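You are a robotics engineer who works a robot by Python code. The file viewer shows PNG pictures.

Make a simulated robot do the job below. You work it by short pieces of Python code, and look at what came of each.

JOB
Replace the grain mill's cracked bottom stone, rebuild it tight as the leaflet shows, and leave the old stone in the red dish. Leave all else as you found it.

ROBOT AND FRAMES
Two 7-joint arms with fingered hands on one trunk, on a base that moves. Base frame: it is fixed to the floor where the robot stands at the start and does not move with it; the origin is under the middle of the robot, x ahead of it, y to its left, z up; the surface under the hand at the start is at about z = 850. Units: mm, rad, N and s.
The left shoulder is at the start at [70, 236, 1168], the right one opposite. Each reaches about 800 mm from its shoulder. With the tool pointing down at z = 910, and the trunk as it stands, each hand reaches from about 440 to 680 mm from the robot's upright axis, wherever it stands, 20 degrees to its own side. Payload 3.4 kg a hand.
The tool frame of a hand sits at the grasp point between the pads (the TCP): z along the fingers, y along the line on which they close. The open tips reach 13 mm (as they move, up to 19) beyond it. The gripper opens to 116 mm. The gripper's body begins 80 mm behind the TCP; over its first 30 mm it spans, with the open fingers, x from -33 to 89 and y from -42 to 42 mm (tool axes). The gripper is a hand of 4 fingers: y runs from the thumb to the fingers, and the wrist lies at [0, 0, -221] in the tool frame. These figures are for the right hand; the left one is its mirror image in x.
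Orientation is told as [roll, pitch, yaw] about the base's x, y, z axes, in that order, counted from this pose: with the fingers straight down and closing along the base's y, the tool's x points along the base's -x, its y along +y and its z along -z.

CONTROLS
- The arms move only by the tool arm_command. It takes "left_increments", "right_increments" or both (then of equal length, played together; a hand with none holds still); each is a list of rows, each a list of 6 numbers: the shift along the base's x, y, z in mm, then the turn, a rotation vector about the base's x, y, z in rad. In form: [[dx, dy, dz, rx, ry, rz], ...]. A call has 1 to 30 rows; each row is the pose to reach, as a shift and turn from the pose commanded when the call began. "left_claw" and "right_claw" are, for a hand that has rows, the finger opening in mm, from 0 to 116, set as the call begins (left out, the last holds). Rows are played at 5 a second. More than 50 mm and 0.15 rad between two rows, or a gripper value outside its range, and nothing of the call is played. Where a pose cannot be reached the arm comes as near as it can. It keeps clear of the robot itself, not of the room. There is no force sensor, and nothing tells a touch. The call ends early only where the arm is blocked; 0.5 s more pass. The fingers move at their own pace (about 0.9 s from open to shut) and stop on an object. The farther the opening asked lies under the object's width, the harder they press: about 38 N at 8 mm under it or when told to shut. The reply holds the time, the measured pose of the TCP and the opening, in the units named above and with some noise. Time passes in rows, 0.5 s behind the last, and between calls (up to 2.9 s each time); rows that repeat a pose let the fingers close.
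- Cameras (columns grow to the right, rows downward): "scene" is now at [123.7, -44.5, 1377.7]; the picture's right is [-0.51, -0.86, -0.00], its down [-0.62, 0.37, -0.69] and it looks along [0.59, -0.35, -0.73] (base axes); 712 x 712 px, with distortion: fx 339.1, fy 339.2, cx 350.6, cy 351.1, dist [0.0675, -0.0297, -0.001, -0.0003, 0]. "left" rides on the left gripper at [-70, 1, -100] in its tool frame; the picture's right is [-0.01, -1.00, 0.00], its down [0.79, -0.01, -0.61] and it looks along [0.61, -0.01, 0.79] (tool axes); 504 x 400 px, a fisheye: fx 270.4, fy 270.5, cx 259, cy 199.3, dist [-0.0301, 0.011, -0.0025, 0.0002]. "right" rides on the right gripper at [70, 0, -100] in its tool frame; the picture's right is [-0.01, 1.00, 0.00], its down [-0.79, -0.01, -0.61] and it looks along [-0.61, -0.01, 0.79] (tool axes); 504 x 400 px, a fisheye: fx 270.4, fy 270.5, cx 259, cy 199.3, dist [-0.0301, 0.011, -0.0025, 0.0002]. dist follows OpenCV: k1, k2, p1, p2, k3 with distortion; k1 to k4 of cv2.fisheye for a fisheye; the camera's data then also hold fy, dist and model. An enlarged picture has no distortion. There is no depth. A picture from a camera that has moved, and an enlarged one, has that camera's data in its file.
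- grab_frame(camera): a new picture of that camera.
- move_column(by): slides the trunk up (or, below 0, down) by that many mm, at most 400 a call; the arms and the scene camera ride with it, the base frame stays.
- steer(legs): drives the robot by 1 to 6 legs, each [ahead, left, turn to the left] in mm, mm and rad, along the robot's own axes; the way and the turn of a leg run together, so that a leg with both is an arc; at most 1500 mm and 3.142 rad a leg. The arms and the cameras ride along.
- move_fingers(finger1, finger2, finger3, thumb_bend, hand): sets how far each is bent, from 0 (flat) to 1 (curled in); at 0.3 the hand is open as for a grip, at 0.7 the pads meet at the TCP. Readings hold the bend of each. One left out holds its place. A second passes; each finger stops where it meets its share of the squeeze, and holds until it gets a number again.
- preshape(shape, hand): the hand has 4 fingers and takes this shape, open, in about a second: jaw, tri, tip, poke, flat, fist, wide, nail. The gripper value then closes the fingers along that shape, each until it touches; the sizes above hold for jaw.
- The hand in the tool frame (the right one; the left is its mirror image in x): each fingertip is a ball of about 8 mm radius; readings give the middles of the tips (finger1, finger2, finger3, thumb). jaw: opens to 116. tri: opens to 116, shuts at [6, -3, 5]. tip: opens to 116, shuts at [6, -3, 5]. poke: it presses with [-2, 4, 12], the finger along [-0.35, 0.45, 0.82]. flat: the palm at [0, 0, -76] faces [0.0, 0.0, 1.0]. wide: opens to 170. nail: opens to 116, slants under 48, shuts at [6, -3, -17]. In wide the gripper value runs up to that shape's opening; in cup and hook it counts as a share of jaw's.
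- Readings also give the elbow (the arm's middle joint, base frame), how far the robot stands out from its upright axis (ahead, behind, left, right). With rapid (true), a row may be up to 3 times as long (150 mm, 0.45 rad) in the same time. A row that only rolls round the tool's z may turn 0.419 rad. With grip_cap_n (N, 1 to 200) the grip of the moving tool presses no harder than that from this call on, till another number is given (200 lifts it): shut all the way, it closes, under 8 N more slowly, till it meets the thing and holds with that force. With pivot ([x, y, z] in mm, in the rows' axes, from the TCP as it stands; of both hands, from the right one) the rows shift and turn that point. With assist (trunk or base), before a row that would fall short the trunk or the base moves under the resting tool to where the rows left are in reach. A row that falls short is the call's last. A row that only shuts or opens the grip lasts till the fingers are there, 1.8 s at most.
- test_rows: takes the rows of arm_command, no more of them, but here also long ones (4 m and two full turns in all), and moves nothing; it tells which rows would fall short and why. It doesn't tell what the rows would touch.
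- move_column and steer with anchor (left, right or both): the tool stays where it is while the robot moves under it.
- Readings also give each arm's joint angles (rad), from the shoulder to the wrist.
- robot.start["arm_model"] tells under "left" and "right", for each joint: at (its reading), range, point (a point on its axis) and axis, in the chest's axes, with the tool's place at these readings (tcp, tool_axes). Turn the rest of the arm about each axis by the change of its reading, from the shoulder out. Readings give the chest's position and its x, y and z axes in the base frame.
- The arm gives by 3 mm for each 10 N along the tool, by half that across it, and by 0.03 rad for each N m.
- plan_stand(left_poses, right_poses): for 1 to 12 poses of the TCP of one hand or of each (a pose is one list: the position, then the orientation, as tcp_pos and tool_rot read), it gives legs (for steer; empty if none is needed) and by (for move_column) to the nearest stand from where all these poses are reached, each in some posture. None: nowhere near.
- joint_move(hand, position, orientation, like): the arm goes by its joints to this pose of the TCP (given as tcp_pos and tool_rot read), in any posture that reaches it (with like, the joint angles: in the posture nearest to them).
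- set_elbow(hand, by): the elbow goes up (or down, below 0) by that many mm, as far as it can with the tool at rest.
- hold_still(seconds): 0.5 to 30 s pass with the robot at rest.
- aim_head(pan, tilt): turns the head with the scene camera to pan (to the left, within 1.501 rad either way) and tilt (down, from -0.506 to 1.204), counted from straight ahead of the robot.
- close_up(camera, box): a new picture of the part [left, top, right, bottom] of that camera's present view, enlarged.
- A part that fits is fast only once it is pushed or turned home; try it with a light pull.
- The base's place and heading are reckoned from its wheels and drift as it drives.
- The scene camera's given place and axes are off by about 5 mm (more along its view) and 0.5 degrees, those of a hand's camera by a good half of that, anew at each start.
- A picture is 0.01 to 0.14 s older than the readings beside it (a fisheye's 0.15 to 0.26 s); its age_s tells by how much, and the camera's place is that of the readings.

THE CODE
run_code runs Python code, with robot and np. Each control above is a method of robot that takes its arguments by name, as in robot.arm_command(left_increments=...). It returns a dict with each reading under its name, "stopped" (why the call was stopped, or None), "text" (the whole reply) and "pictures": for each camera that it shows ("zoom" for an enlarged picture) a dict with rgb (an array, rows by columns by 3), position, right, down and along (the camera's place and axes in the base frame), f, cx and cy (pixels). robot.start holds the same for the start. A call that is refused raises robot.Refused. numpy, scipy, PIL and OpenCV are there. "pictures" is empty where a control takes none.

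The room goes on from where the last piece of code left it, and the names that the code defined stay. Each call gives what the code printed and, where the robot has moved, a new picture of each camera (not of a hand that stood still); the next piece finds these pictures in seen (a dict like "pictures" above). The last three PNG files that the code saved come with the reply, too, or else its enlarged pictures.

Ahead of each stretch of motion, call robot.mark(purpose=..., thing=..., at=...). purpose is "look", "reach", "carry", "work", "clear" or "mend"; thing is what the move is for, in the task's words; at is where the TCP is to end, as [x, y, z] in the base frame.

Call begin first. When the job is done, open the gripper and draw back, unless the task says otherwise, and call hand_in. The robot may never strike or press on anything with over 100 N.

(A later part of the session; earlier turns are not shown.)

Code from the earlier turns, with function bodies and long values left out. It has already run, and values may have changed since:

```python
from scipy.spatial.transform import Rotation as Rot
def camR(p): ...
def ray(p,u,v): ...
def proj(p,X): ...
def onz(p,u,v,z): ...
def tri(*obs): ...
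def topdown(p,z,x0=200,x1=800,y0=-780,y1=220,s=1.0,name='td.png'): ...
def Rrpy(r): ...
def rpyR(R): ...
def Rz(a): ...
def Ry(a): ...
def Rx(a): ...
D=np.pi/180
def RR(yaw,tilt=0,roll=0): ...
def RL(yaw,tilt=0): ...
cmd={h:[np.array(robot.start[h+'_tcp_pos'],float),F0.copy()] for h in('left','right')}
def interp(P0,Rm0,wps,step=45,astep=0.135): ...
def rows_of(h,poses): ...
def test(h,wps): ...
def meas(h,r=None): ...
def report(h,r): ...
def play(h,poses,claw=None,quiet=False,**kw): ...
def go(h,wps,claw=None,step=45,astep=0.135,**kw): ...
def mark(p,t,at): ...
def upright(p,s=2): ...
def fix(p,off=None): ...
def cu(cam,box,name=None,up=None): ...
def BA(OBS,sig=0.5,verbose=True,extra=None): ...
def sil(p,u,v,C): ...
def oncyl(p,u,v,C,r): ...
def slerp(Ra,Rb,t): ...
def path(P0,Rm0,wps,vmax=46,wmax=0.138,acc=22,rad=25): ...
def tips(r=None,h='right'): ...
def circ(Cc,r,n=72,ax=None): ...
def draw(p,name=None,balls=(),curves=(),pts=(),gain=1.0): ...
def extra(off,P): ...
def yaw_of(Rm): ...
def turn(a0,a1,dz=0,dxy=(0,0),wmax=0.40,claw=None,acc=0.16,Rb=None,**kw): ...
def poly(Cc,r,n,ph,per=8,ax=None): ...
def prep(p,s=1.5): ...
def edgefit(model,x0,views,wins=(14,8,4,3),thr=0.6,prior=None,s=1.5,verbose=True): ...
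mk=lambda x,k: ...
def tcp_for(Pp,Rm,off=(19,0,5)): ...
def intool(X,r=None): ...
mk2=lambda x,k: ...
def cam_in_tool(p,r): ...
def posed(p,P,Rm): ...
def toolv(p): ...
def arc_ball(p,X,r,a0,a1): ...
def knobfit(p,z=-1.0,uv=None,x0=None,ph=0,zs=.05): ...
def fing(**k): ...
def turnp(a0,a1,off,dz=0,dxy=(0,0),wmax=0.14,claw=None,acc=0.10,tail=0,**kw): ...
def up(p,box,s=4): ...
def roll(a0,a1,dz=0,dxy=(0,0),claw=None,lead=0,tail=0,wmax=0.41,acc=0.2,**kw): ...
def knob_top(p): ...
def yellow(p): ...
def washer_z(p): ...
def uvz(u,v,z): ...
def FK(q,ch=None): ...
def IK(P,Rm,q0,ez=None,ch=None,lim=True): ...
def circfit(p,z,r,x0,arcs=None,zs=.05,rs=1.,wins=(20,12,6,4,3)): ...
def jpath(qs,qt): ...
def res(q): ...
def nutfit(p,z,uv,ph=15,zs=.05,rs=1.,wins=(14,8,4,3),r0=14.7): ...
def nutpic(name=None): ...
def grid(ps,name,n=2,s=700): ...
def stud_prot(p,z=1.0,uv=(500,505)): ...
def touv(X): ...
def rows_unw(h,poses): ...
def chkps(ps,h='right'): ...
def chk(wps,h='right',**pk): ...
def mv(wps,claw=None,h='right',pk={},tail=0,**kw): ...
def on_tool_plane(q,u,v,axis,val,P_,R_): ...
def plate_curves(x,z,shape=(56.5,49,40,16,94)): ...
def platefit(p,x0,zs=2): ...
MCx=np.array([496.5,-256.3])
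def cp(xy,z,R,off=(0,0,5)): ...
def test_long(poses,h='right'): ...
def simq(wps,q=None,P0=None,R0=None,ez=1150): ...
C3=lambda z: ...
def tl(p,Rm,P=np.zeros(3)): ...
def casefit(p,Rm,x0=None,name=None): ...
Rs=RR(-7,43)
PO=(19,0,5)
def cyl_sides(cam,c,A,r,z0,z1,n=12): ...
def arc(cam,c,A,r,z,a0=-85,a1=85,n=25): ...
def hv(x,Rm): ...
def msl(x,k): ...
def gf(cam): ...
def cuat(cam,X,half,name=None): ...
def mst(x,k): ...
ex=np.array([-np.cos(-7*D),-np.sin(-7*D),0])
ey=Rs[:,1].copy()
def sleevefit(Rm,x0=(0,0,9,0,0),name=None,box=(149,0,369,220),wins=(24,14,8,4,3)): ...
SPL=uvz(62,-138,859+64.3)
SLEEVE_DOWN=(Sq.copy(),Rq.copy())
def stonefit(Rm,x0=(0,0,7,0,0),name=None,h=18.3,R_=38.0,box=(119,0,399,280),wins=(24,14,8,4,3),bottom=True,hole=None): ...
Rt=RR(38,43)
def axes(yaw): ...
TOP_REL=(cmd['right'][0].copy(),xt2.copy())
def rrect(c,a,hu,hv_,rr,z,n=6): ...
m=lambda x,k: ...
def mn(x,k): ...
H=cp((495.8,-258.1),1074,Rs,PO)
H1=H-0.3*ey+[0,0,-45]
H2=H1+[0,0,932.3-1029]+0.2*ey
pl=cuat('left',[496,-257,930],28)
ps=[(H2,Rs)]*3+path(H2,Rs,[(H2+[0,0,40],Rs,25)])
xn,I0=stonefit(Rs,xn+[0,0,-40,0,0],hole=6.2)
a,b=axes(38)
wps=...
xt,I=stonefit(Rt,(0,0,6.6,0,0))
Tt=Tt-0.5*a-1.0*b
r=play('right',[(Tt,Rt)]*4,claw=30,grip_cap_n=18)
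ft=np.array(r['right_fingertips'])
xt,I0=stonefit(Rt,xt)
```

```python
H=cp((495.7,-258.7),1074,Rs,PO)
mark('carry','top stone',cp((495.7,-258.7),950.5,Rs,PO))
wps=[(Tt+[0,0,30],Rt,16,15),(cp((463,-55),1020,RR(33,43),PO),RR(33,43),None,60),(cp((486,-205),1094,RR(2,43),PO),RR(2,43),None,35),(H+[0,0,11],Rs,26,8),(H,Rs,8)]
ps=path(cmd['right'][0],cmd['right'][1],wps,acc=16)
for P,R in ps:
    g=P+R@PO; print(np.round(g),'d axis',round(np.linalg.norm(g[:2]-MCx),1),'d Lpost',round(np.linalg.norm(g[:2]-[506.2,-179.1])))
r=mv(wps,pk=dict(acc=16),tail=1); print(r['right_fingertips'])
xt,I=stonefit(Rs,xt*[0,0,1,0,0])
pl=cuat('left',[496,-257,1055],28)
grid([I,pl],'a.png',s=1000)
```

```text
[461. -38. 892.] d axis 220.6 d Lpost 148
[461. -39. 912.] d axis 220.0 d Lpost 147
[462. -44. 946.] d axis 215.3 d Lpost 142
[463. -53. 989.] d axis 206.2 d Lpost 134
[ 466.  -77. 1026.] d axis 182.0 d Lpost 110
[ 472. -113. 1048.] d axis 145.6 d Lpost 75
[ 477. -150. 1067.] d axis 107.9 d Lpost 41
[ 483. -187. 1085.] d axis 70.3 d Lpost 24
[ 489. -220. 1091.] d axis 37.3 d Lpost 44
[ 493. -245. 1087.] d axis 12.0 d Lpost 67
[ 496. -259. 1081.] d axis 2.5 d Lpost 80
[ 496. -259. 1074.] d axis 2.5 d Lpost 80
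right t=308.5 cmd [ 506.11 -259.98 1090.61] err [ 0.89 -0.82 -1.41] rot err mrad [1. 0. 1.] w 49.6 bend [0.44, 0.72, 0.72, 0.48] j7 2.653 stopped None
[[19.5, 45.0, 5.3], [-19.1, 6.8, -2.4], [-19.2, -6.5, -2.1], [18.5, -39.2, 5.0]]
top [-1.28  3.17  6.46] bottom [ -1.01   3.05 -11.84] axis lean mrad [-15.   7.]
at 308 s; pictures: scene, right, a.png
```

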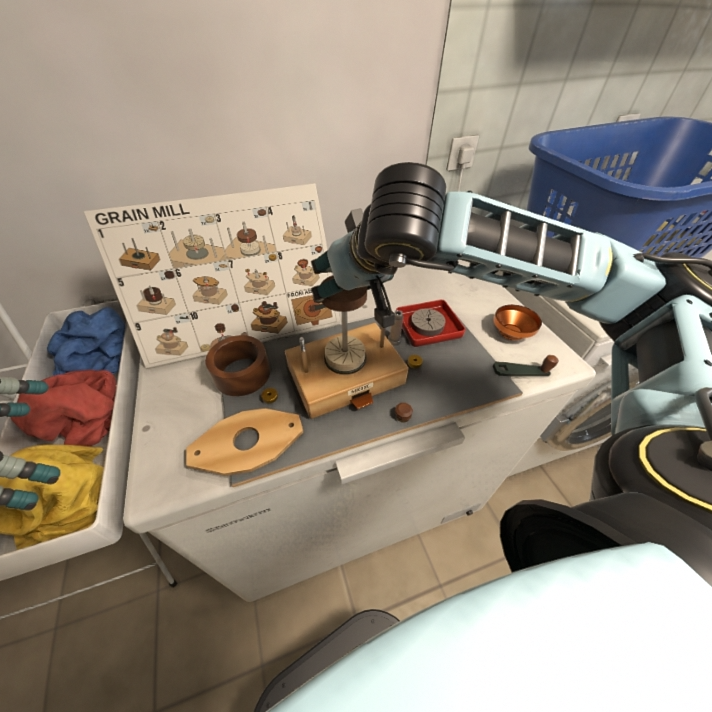

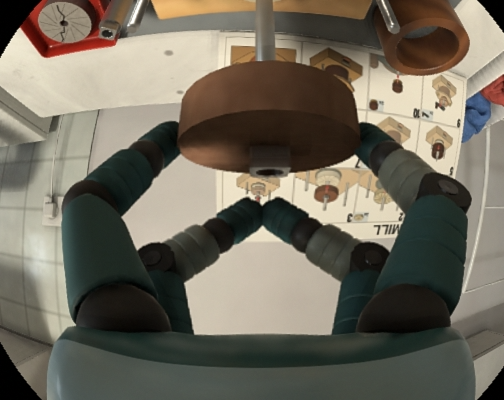

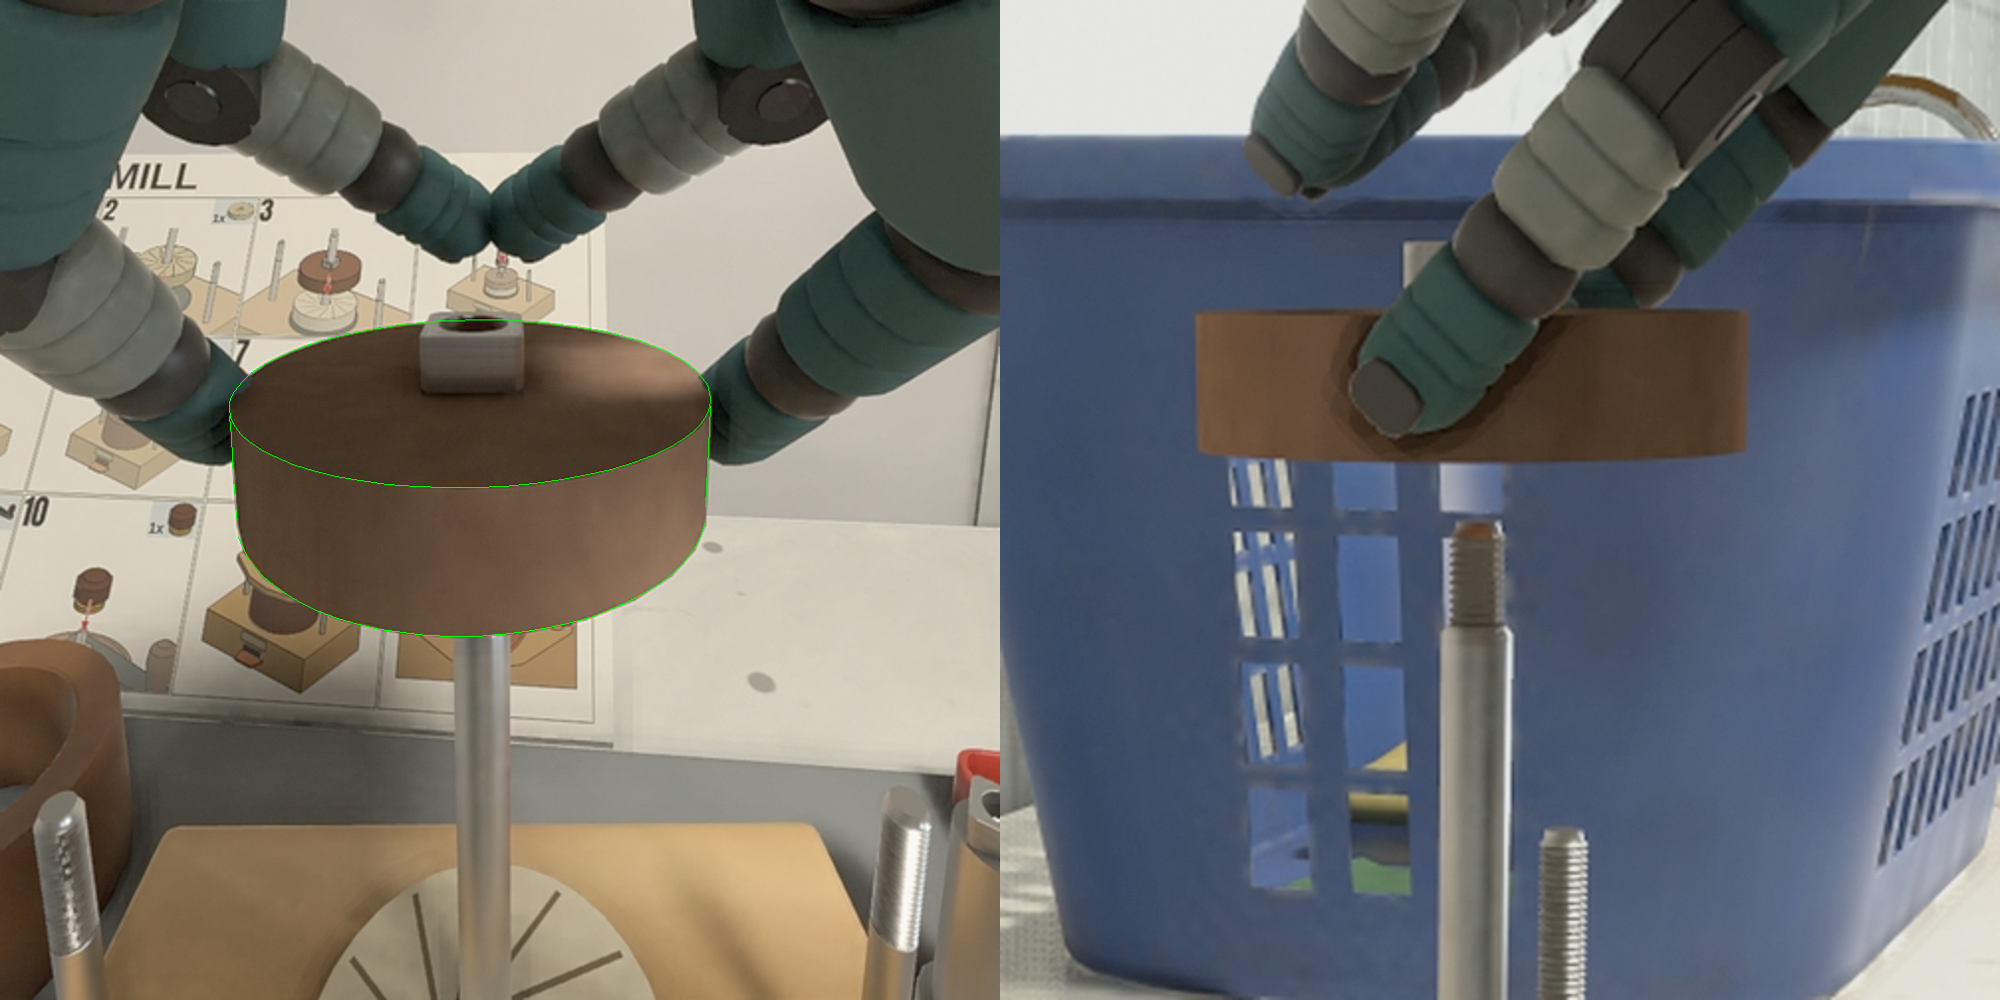

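```python
Hc=H+1.1*ex-1.7*ey
H1=Hc+[0,0,-48]
r=mv([(Hc+[0,0,-3],Rs,3,1),(H1,Rs,7)],tail=0); print(r['right_fingertips'])
xt,I=stonefit(Rs,xt)
pl=cuat('left',[496,-257,1020],35)
grid([I,pl],'a.png',s=900)
```

```text
right t=310.7 cmd [ 504.81 -261.53 1042.61] err [1.09 1.13 0.59] rot err mrad [2. 0. 1.] w 49.4 bend [0.44, 0.72, 0.72, 0.48] j7 2.702 stopped None
[[19.5, 45.0, 5.3], [-19.1, 6.8, -2.4], [-19.2, -6.5, -2.1], [17.7, -38.9, 4.3]]
top [-1.66  3.36  6.78] bottom [ -1.45   3.12 -11.52] axis lean mrad [-11.  13.]
at 311 s; pictures: scene, right, a.png
```

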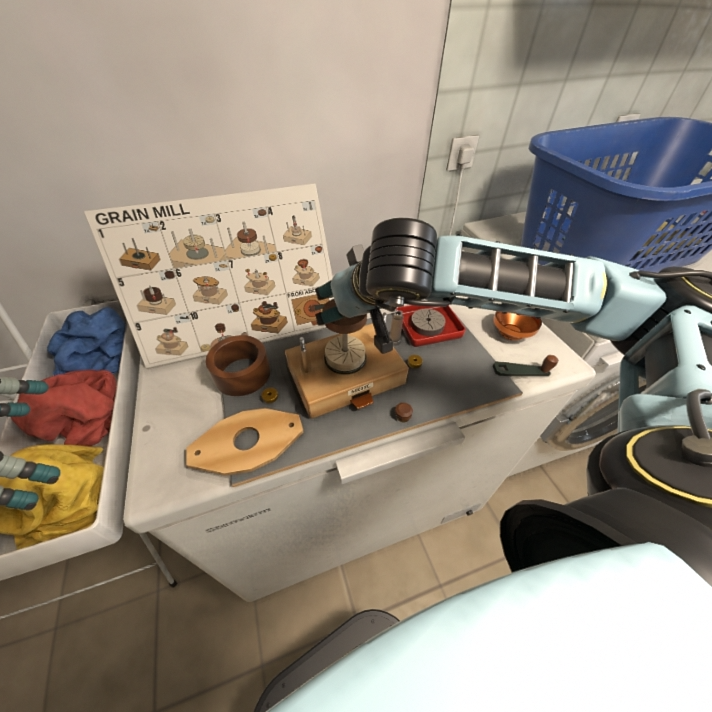

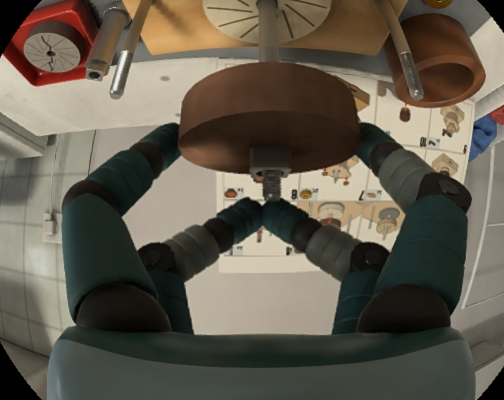

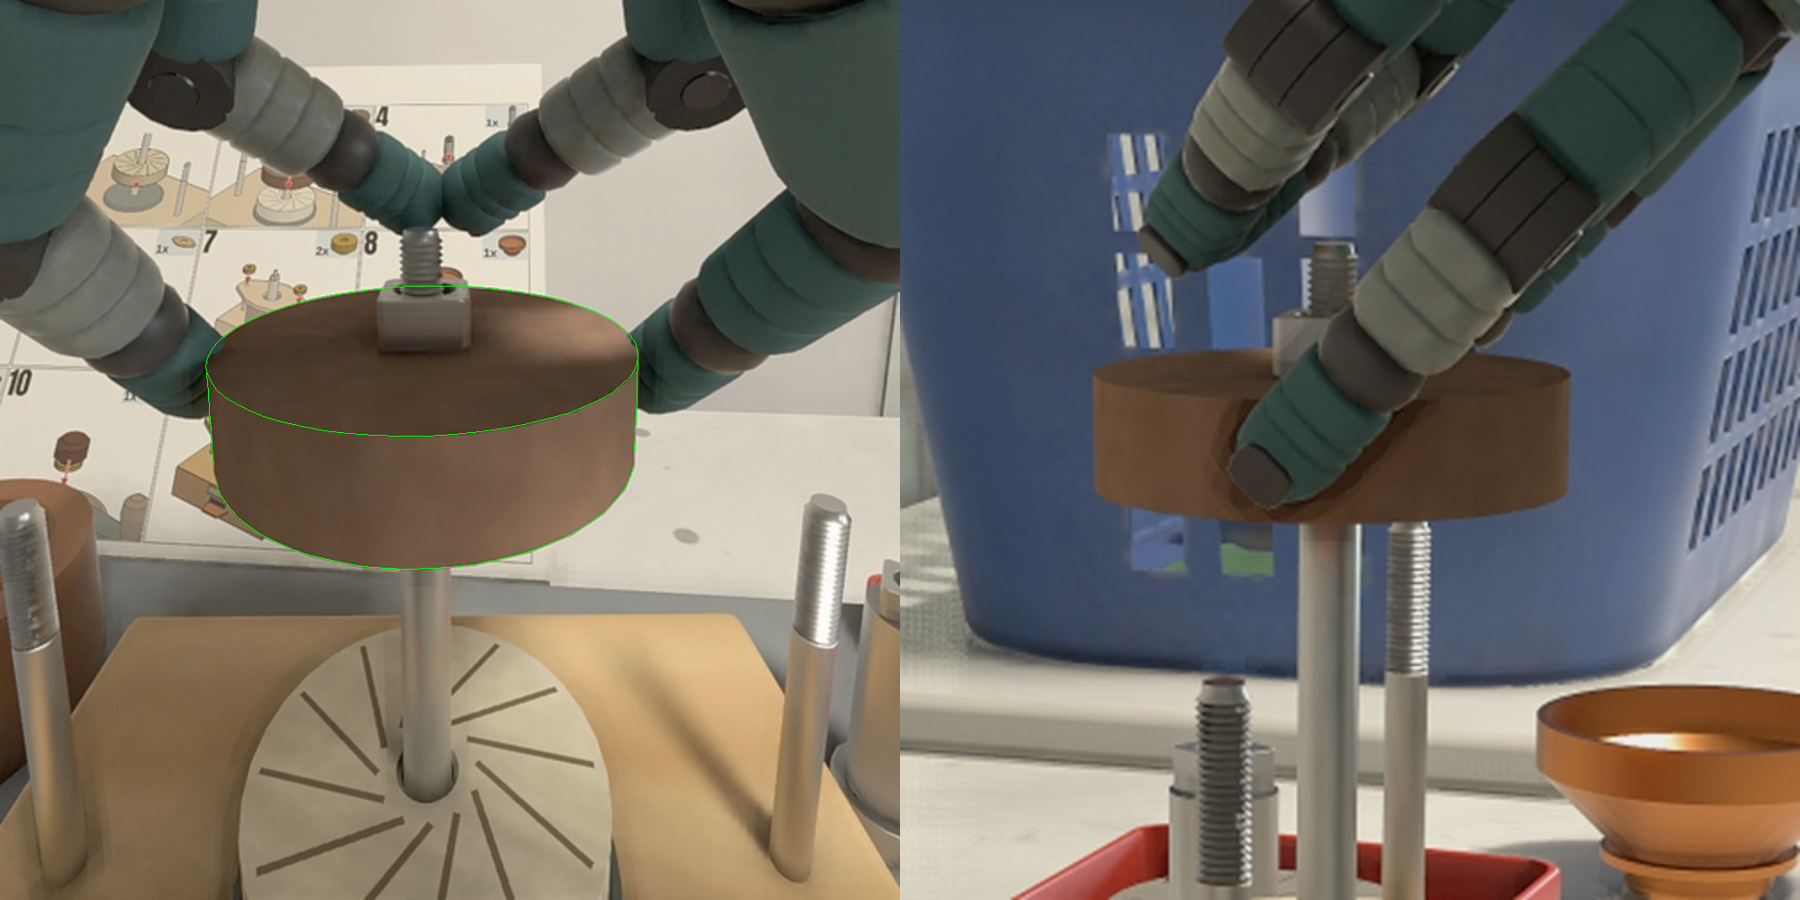

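```python
H2=H1+[0,0,949.6-1026]+0.2*ey
r=mv([(H2+[0,0,6],Rs,14,2),(H2,Rs,4)],tail=1); print(r['right_fingertips'])
xt,I=stonefit(Rs,xt)
pl=cuat('left',[496,-257,940],28)
grid([I,pl],'a.png',s=900)
```

```text
right t=312.4 cmd [ 504.83 -261.33  966.21] err [-0.33  0.33 -0.31] rot err mrad [ 2. -1.  2.] w 49.4 bend [0.44, 0.72, 0.72, 0.48] j7 2.786 stopped None
[[19.5, 45.0, 5.3], [-19.1, 6.8, -2.4], [-19.2, -6.5, -2.1], [17.7, -38.9, 4.3]]
top [-1.66  3.38  6.82] bottom [ -1.62   3.14 -11.48] axis lean mrad [-2. 13.]
at 312 s; pictures: scene, right, a.png
```

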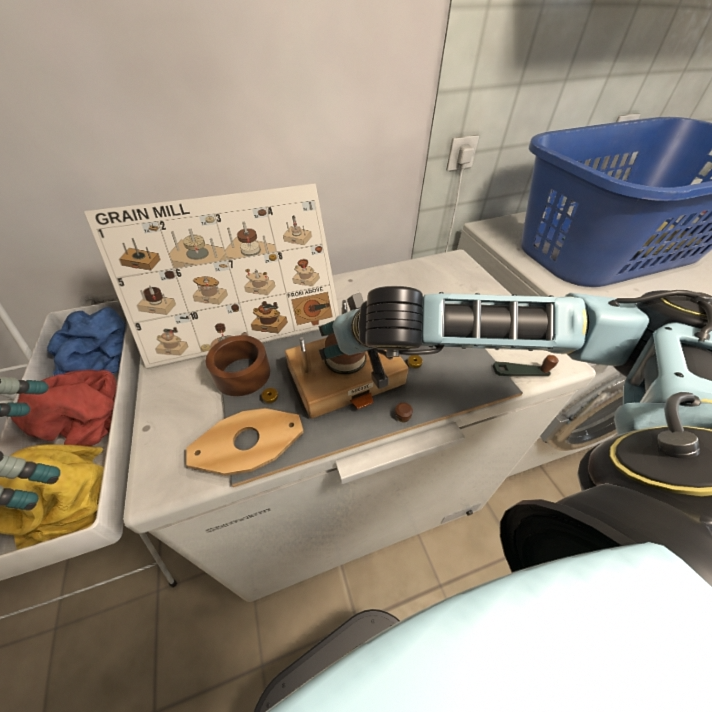

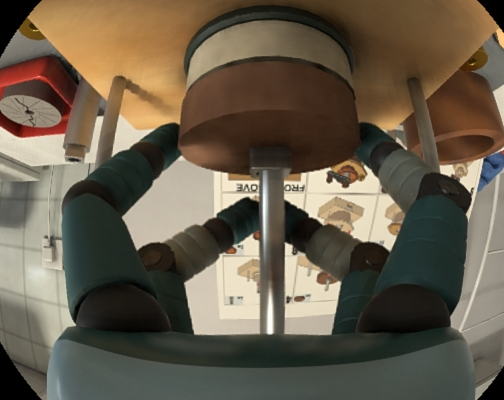

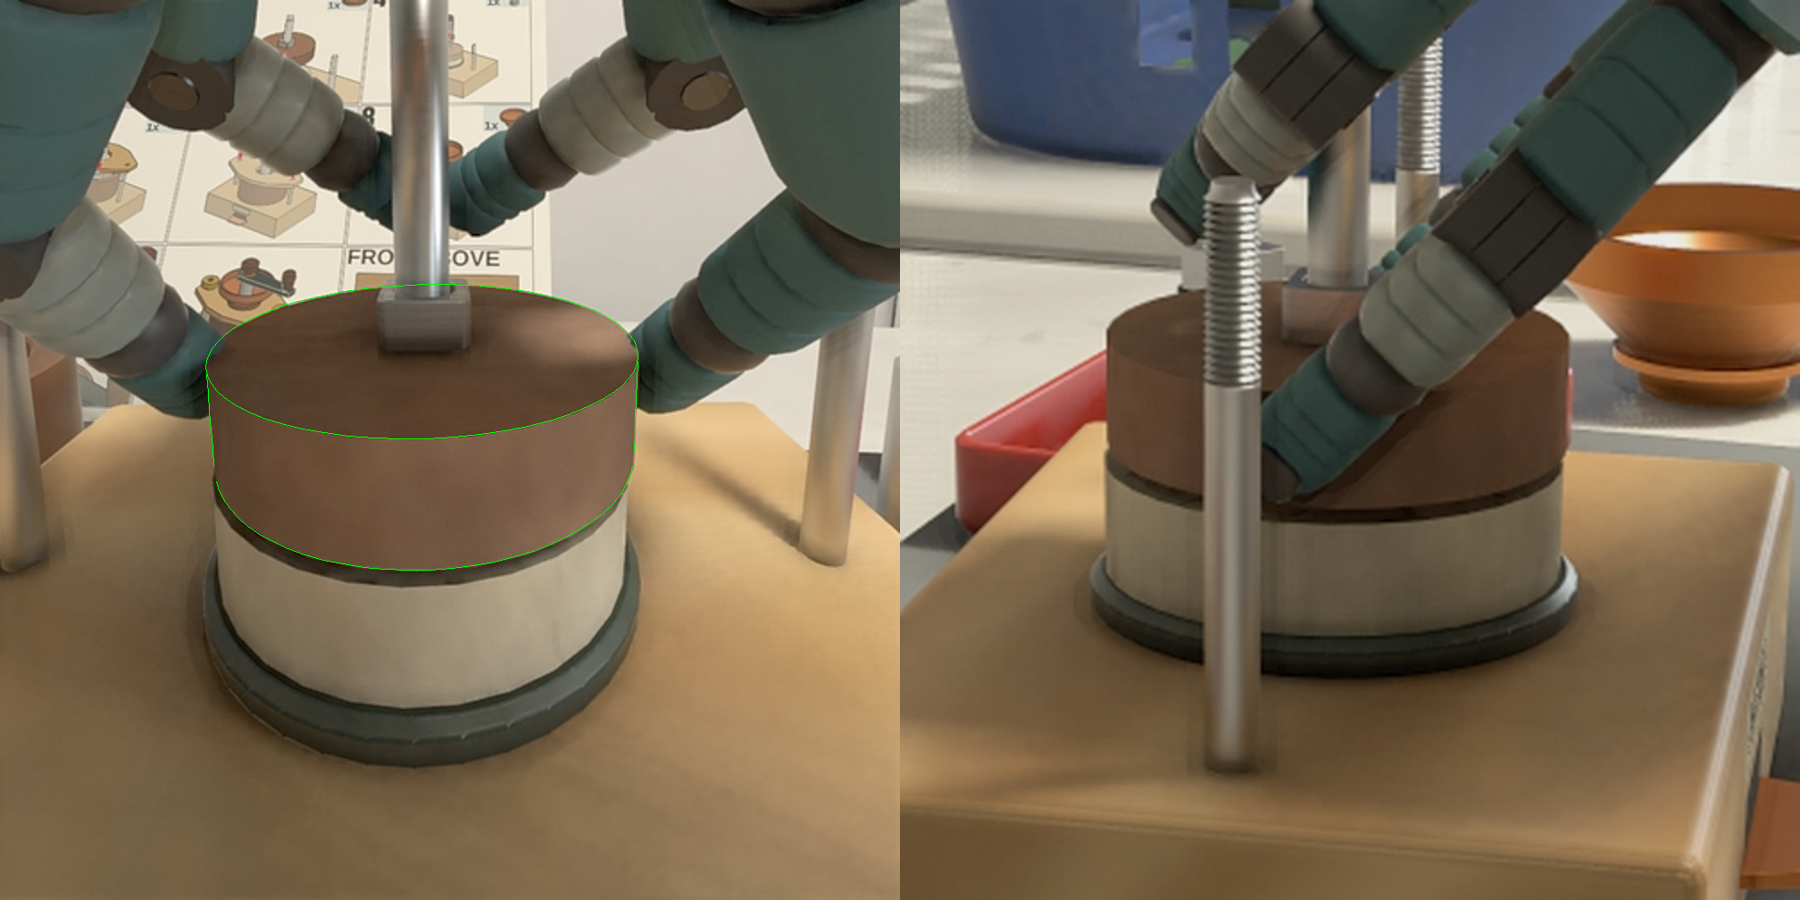

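```python
H3=H2+[0,0,-2.4]
r=play('right',[(H3,Rs)])
mark('clear','top stone',H3+[0,0,50])
ps=[(H3,Rs)]*3+path(H3,Rs,[(H3+[0,0,50],Rs,25)])
r=play('right',ps+[ps[-1]],claw=90)
xt2,I0=stonefit(Rs,xt+[0,0,-50,0,0])
def sq(c,a,s,n=8,trim=1.6):
    out=[]
    for k in range(4):
        t=a+k*np.pi/2; nrm=np.array([np.cos(t),np.sin(t),0]); tg=np.array([-np.sin(t),np.cos(t),0])
        out.append(c+nrm*s+np.linspace(-s+trim,s-trim,n)[:,None]*tg)
    return out
ph=cu('right',[225,20,305,100]); tv=tl(ph,Rs); g=Rs@np.array(PO,float)
draw(tv,'b.png',curves=sq(g+xt2[:3],-7*D,7.7)+sq(g+xt2[:3]+[0,0,9.5],-7*D,7.7),gain=1.5)
pl=cuat('left',[496,-257,940],28)
grid([I0,pl],'a.png',s=900)
```

```text
right t=312.9 cmd [ 504.83 -261.33  963.81] err [-0.53  0.23  1.59] rot err mrad [ 2. -4.  2.] w 49.6 bend [0.44, 0.72, 0.72, 0.48] j7 2.789 stopped None
right t=315.4 cmd [ 504.83 -261.33 1013.81] err [-0.33  0.53 -0.01] rot err mrad [2. 1. 5.] w 90.0 bend [0.39, 0.39, 0.39, 0.39] j7 2.737 stopped None
top [ -1.46   3.   -38.96] bottom [ -1.37   2.89 -57.26] axis lean mrad [-5.  6.]
at 315 s; pictures: scene, right, b.png, a.png
```

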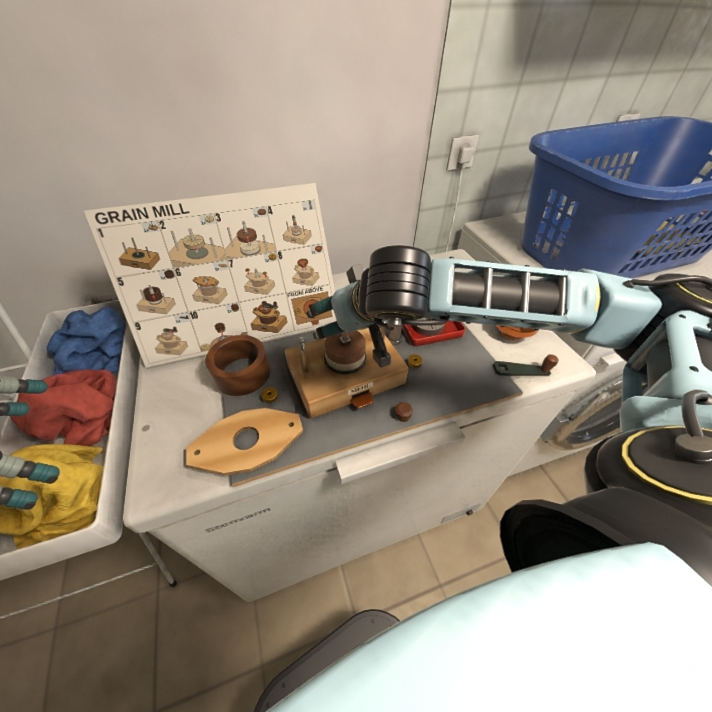

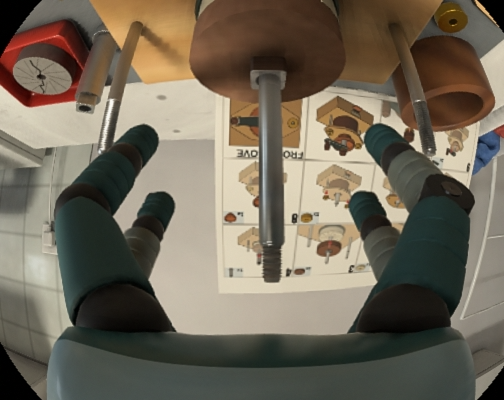

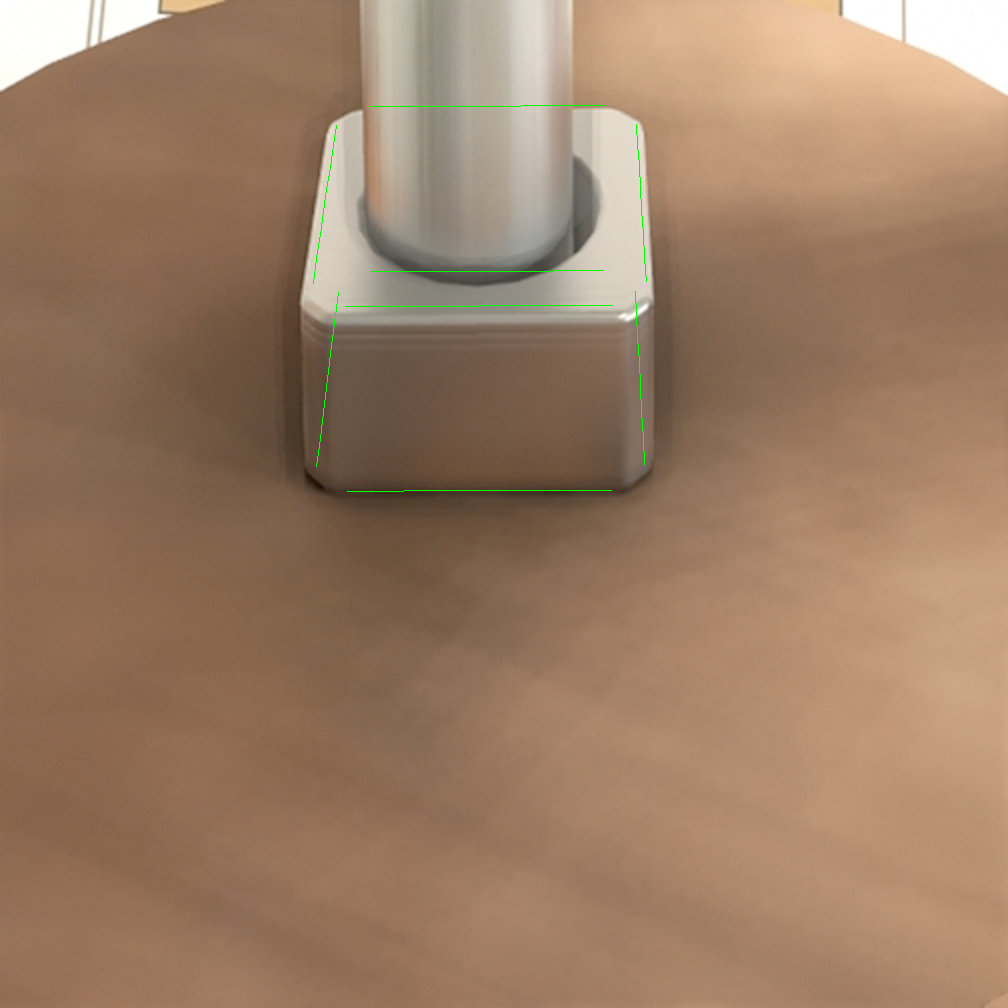

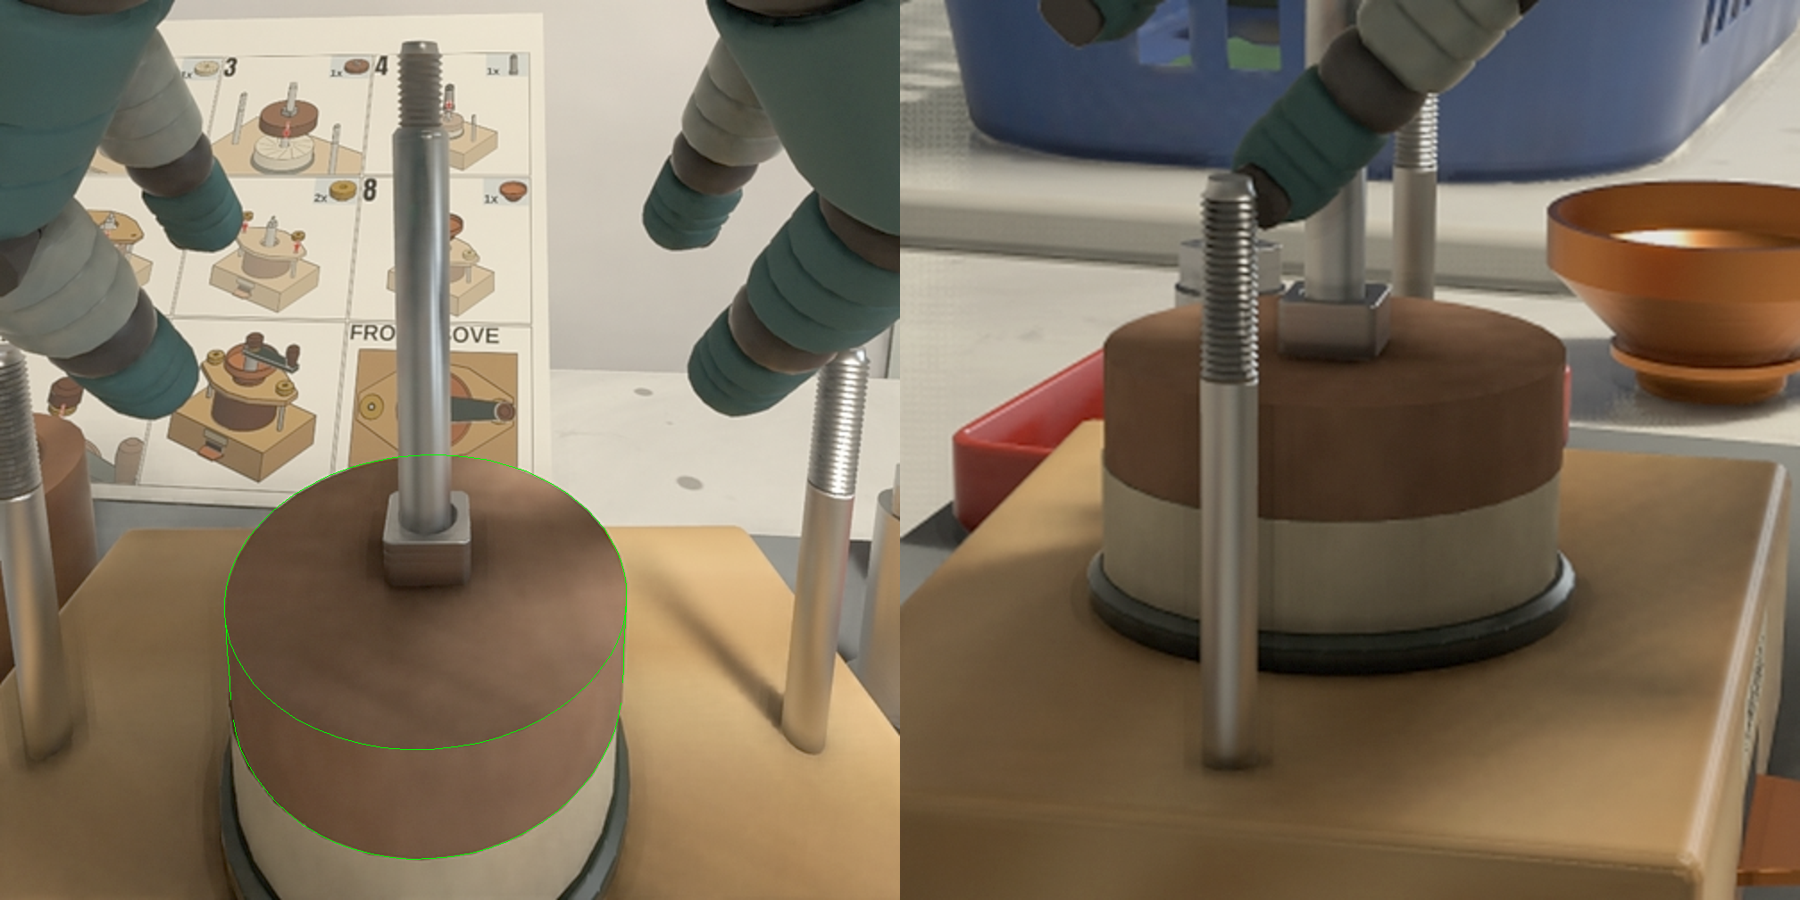

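```python
HUB_YAW=-7.0
Rq2=RR(51,43); a,b=axes(33)
sc=(SLEEVE_DOWN[0]+SLEEVE_DOWN[1]@PO)+2.4*a
Sq=cp(sc[:2],923.0,Rq2,PO)
mark('reach','drive sleeve',Sq)
wps=[(cp((495,-260),1084,Rs,PO),Rs,None,16),(cp((510,-345),1080,RR(20,43),PO),RR(20,43),None,40),(Sq+[0,0,85],Rq2,None,40),(Sq+[0,0,25],Rq2),(Sq,Rq2,14)]
for P,R in path(cmd['right'][0],cmd['right'][1],wps):
    g=P+R@PO; t1=P+R@[19,30,5]; print(np.round(g),'finger1',np.round(t1),'d axis',round(np.linalg.norm(t1[:2]-MCx)),'d Rpost',round(np.linalg.norm(t1[:2]-[486.4,-333.5])))
r=mv(wps,claw=44,tail=1); print(r['right_fingertips'])
xs,I=sleevefit(Rq2)
def sqfit(Rm,xs,a0,name=None):
    "heading of the sleeve's top square"
    tv0=tl(gf('right'),Rm); g=Rm@np.array(PO,float); A=Rot.from_rotvec([xs[3],xs[4],0]).as_matrix(); c=g+xs[:3]
    u,v=proj(fix(tv0),c+[0,0,5])[0]; ph=cu('right',[u-36,v-36,u+36,v+36]); tv=tl(ph,Rm)
    def m(x,k):
        cc=c+[x[1],x[2],0]; top=[q@A.T+cc for q in sq(np.array([0,0,x[4]]),x[0],x[3],8)]; bot=[q@A.T+cc for q in sq(np.zeros(3),x[0],x[3],8)]
        d=tv['position']-c; k0=int(np.argmax([np.cos(x[0]+k*np.pi/2)*d[0]+np.sin(x[0]+k*np.pi/2)*d[1] for k in range(4)]))
        return top+[bot[k0]]
    x=edgefit(m,[a0*D,0,0,7.9,9],[tv],prior=[.3,.6,.6,.2,.4],wins=(20,12,8,5),verbose=False); print('square heading',round(x[0]/D,1),x[1:].round(2))
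    return x[0]/D,draw(tv,name,curves=m(x,0),gain=1.4)
hs,J=sqfit(Rq2,xs,45)
grid([I,J],'a.png',s=900)
```

```text
[ 495. -260. 1012.] finger1 [ 498. -230. 1012.] d axis 26 d Rpost 104
[ 495. -260. 1048.] finger1 [ 498. -230. 1048.] d axis 26 d Rpost 104
[ 497. -269. 1084.] finger1 [ 499. -240. 1084.] d axis 17 d Rpost 95
[ 501. -294. 1082.] finger1 [ 499. -264. 1082.] d axis 8 d Rpost 70
[ 505. -319. 1081.] finger1 [ 499. -289. 1081.] d axis 33 d Rpost 46
[ 509. -341. 1077.] finger1 [ 499. -313. 1077.] d axis 57 d Rpost 24
[ 513. -359. 1063.] finger1 [ 500. -332. 1063.] d axis 76 d Rpost 13
[ 517. -373. 1045.] finger1 [ 500. -348. 1045.] d axis 92 d Rpost 20
[ 521. -387. 1027.] finger1 [ 501. -365. 1027.] d axis 109 d Rpost 35
[ 525. -401.  998.] finger1 [ 502. -381.  998.] d axis 125 d Rpost 50
[ 525. -402.  956.] finger1 [ 502. -383.  956.] d axis 127 d Rpost 52
[ 525. -402.  934.] finger1 [ 502. -383.  934.] d axis 127 d Rpost 52
[ 525. -402.  923.] finger1 [ 502. -383.  923.] d axis 127 d Rpost 52
right t=318.5 cmd [ 532.04 -393.73  939.61] err [ 0.56 -0.27  0.89] rot err mrad [-0. -1.  4.] w 43.9 bend [0.55, 0.55, 0.55, 0.55] j7 0.494 stopped None
[[19.9, 29.9, 5.1], [-19.1, 30.7, 4.3], [-18.5, -30.3, 3.0], [18.5, -30.1, 4.8]]
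top [ 1.6  -0.17 11.21] bottom [  0.    -0.4  -61.78] tilt mrad [ 15.  -16.2]
square heading 45.9 [0.73 0.25 7.69 9.1 ]
at 319 s; pictures: scene, right, a.png
```

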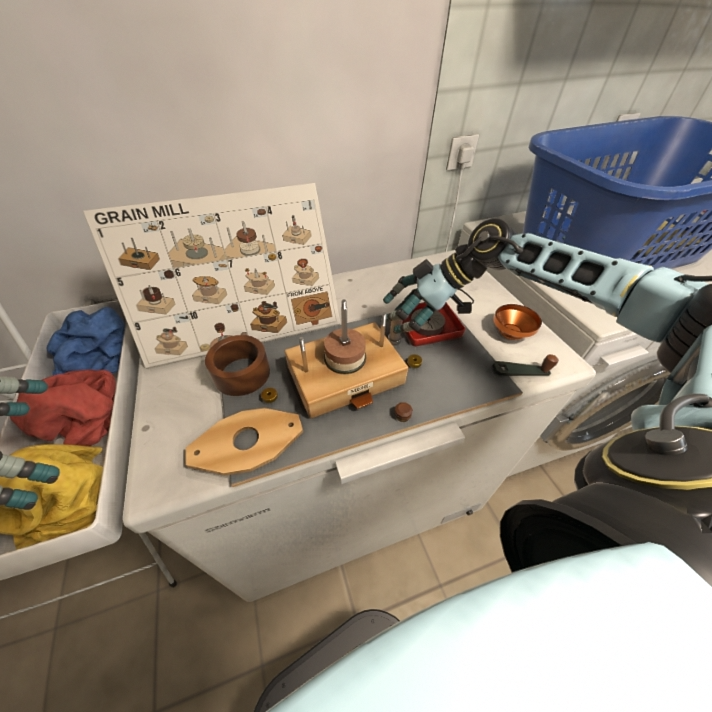

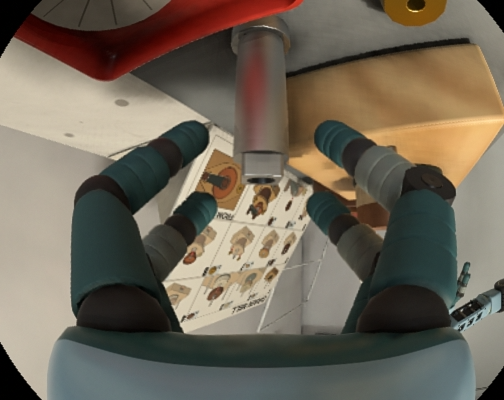

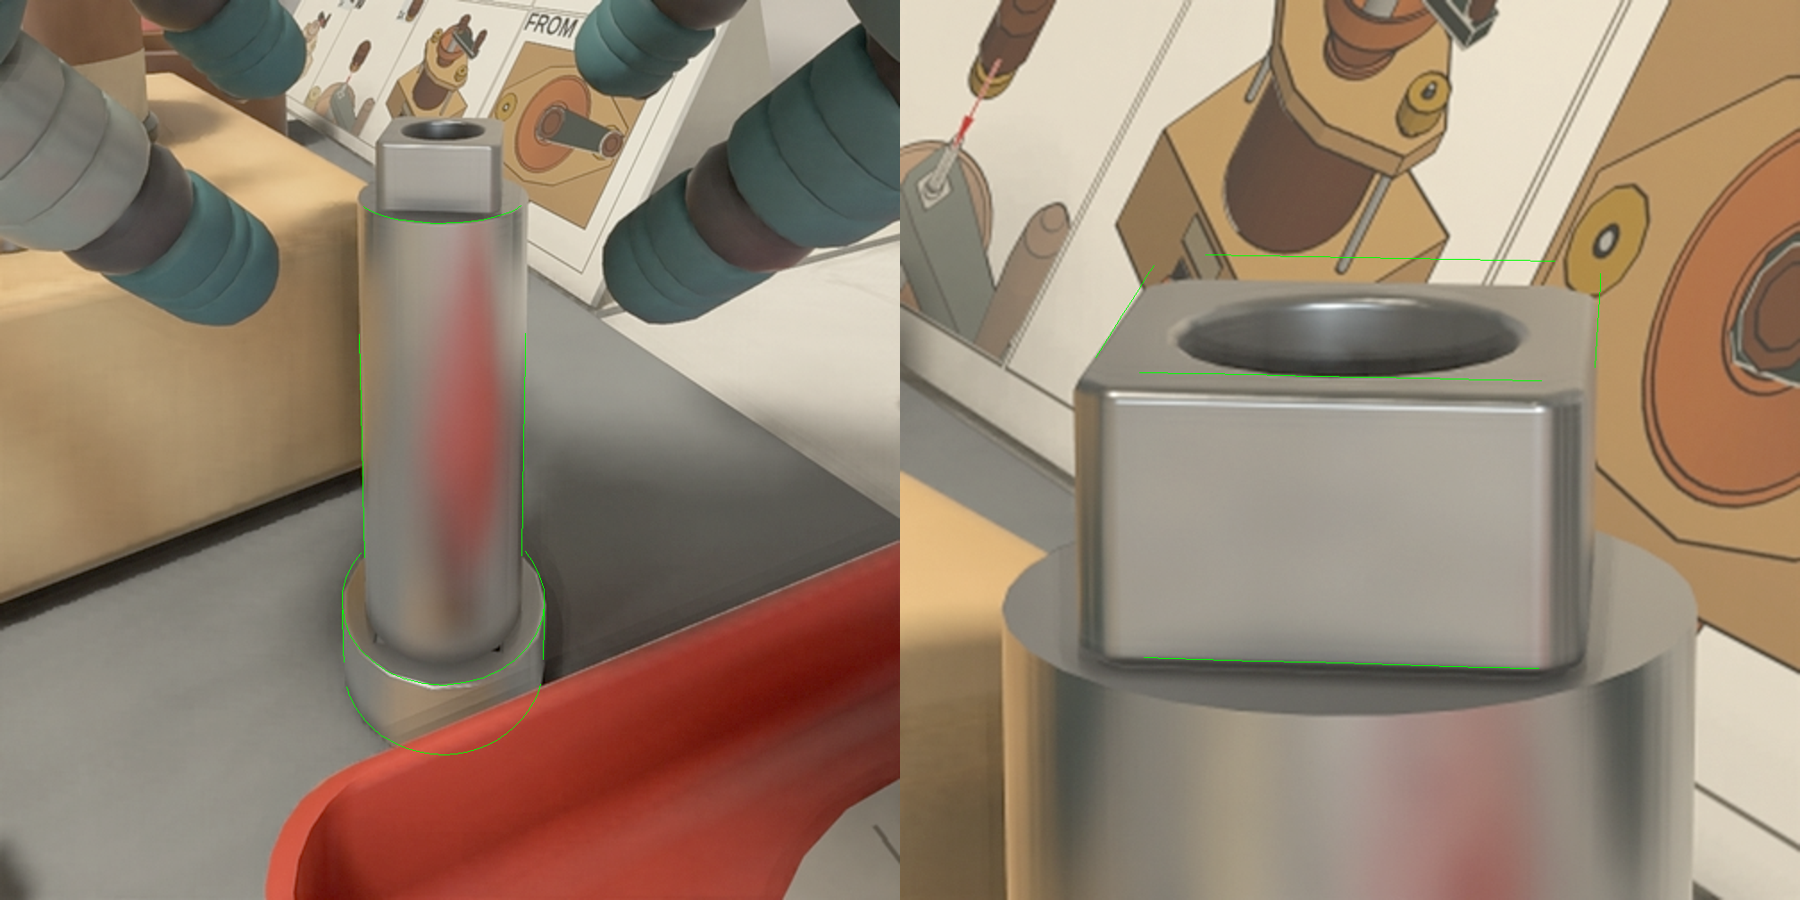

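```python
pr=cu('right',[149,0,369,220]); tv=tl(pr,Rq2); g=Rq2@np.array(PO,float); cam=tv['position']
def msl(x,k):
    A=Rot.from_rotvec([x[3],x[4],0]).as_matrix(); c=g+x[:3]
    return cyl_sides(cam,c,A,11.45,-55,-2,25)+[arc(cam,c,A,11.45,0),arc(cam,c,A,14.9,-62,-120,120)]+cyl_sides(cam,c,A,14.9,-72,-63,5)
x=edgefit(msl,[0,0,11,0,0],[tv],prior=[5,5,4,.001,.001],wins=(14,8,4,3)); d=hv(x,Rq2); print(d,x[3:]*1000)
a,b=axes(51)
Sq=Sq+(d[0]+0.3)*a+d[1]*b+[0,0,0.8]
r=play('right',[(Sq,Rq2)]*3,claw=8,grip_cap_n=14); print(r['right_fingertips'])
xs,I=sleevefit(Rq2,xs); hs,J=sqfit(Rq2,xs,45)
grid([I,J],'a.png',s=900)
```

```text
fit [-0.81 -1.26 11.17  0.02 -0.02] n [99] inl 0.88
[ 1.49 -0.17 11.17] [ 15.06 -16.56]
right t=319.7 cmd [ 531.05 -395.23  940.41] err [ 0.85 -1.27 -0.21] rot err mrad [-2. -0.  1.] w 11.9 bend [0.73, 0.72, 0.72, 0.67] j7 0.489 stopped None
[[19.2, 4.3, 0.8], [-19.2, 5.8, 1.1], [-19.1, -5.8, 0.9], [19.2, -6.7, 0.8]]
top [-3.58  0.33  8.55] bottom [ -6.31  -0.15 -64.39] tilt mrad [ 24.9 -28.7]
square heading 47.5 [0.03 0.11 7.38 9.11]
at 320 s; pictures: scene, right, a.png
```

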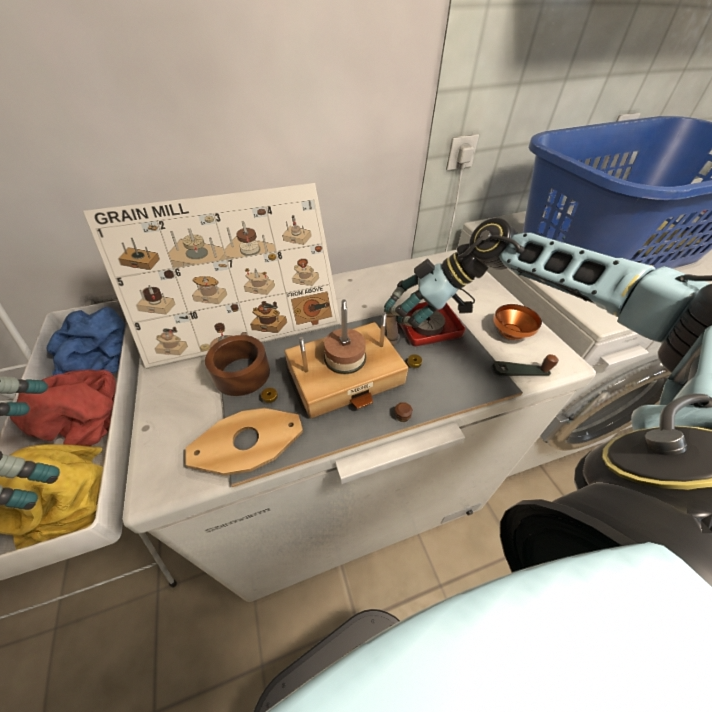

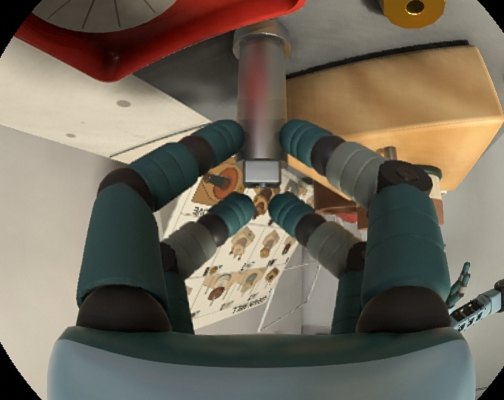

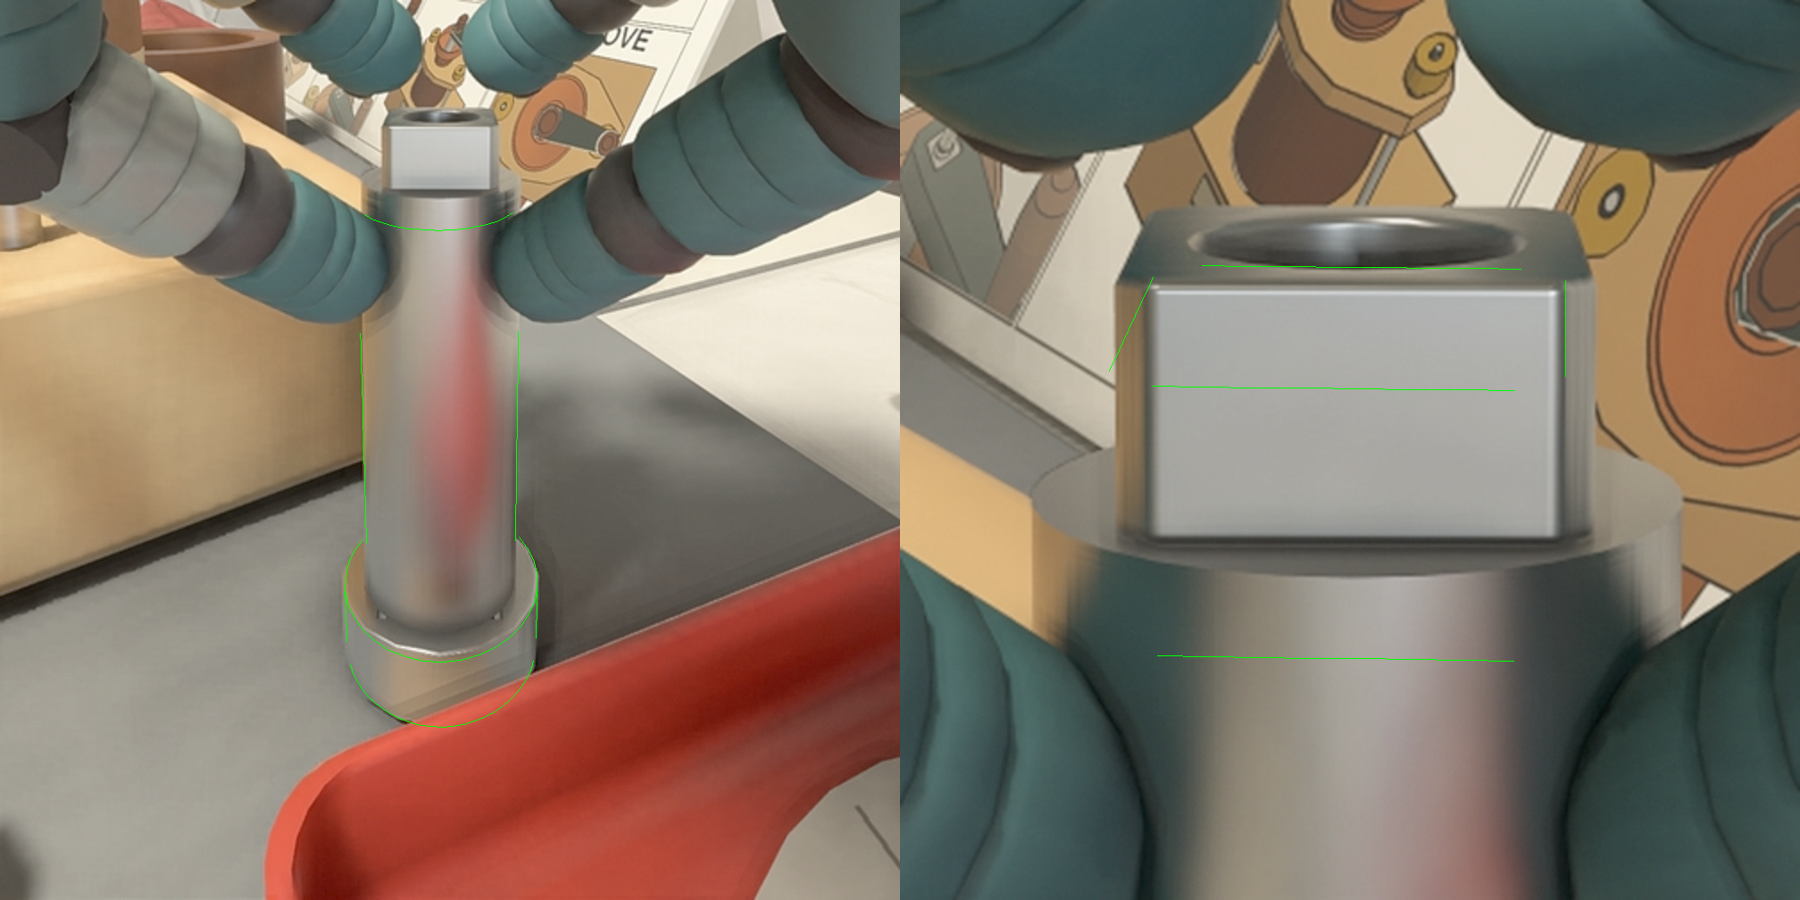

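```python
pr=cu('right',[119,0,399,280]); ps=cuat('scene',SPL-[0,0,30],35); pl=cuat('left',SPL,30)
grid([pr,ps,pl],'a.png',s=900)
```

```text
at 320 s; pictures: a.png
```

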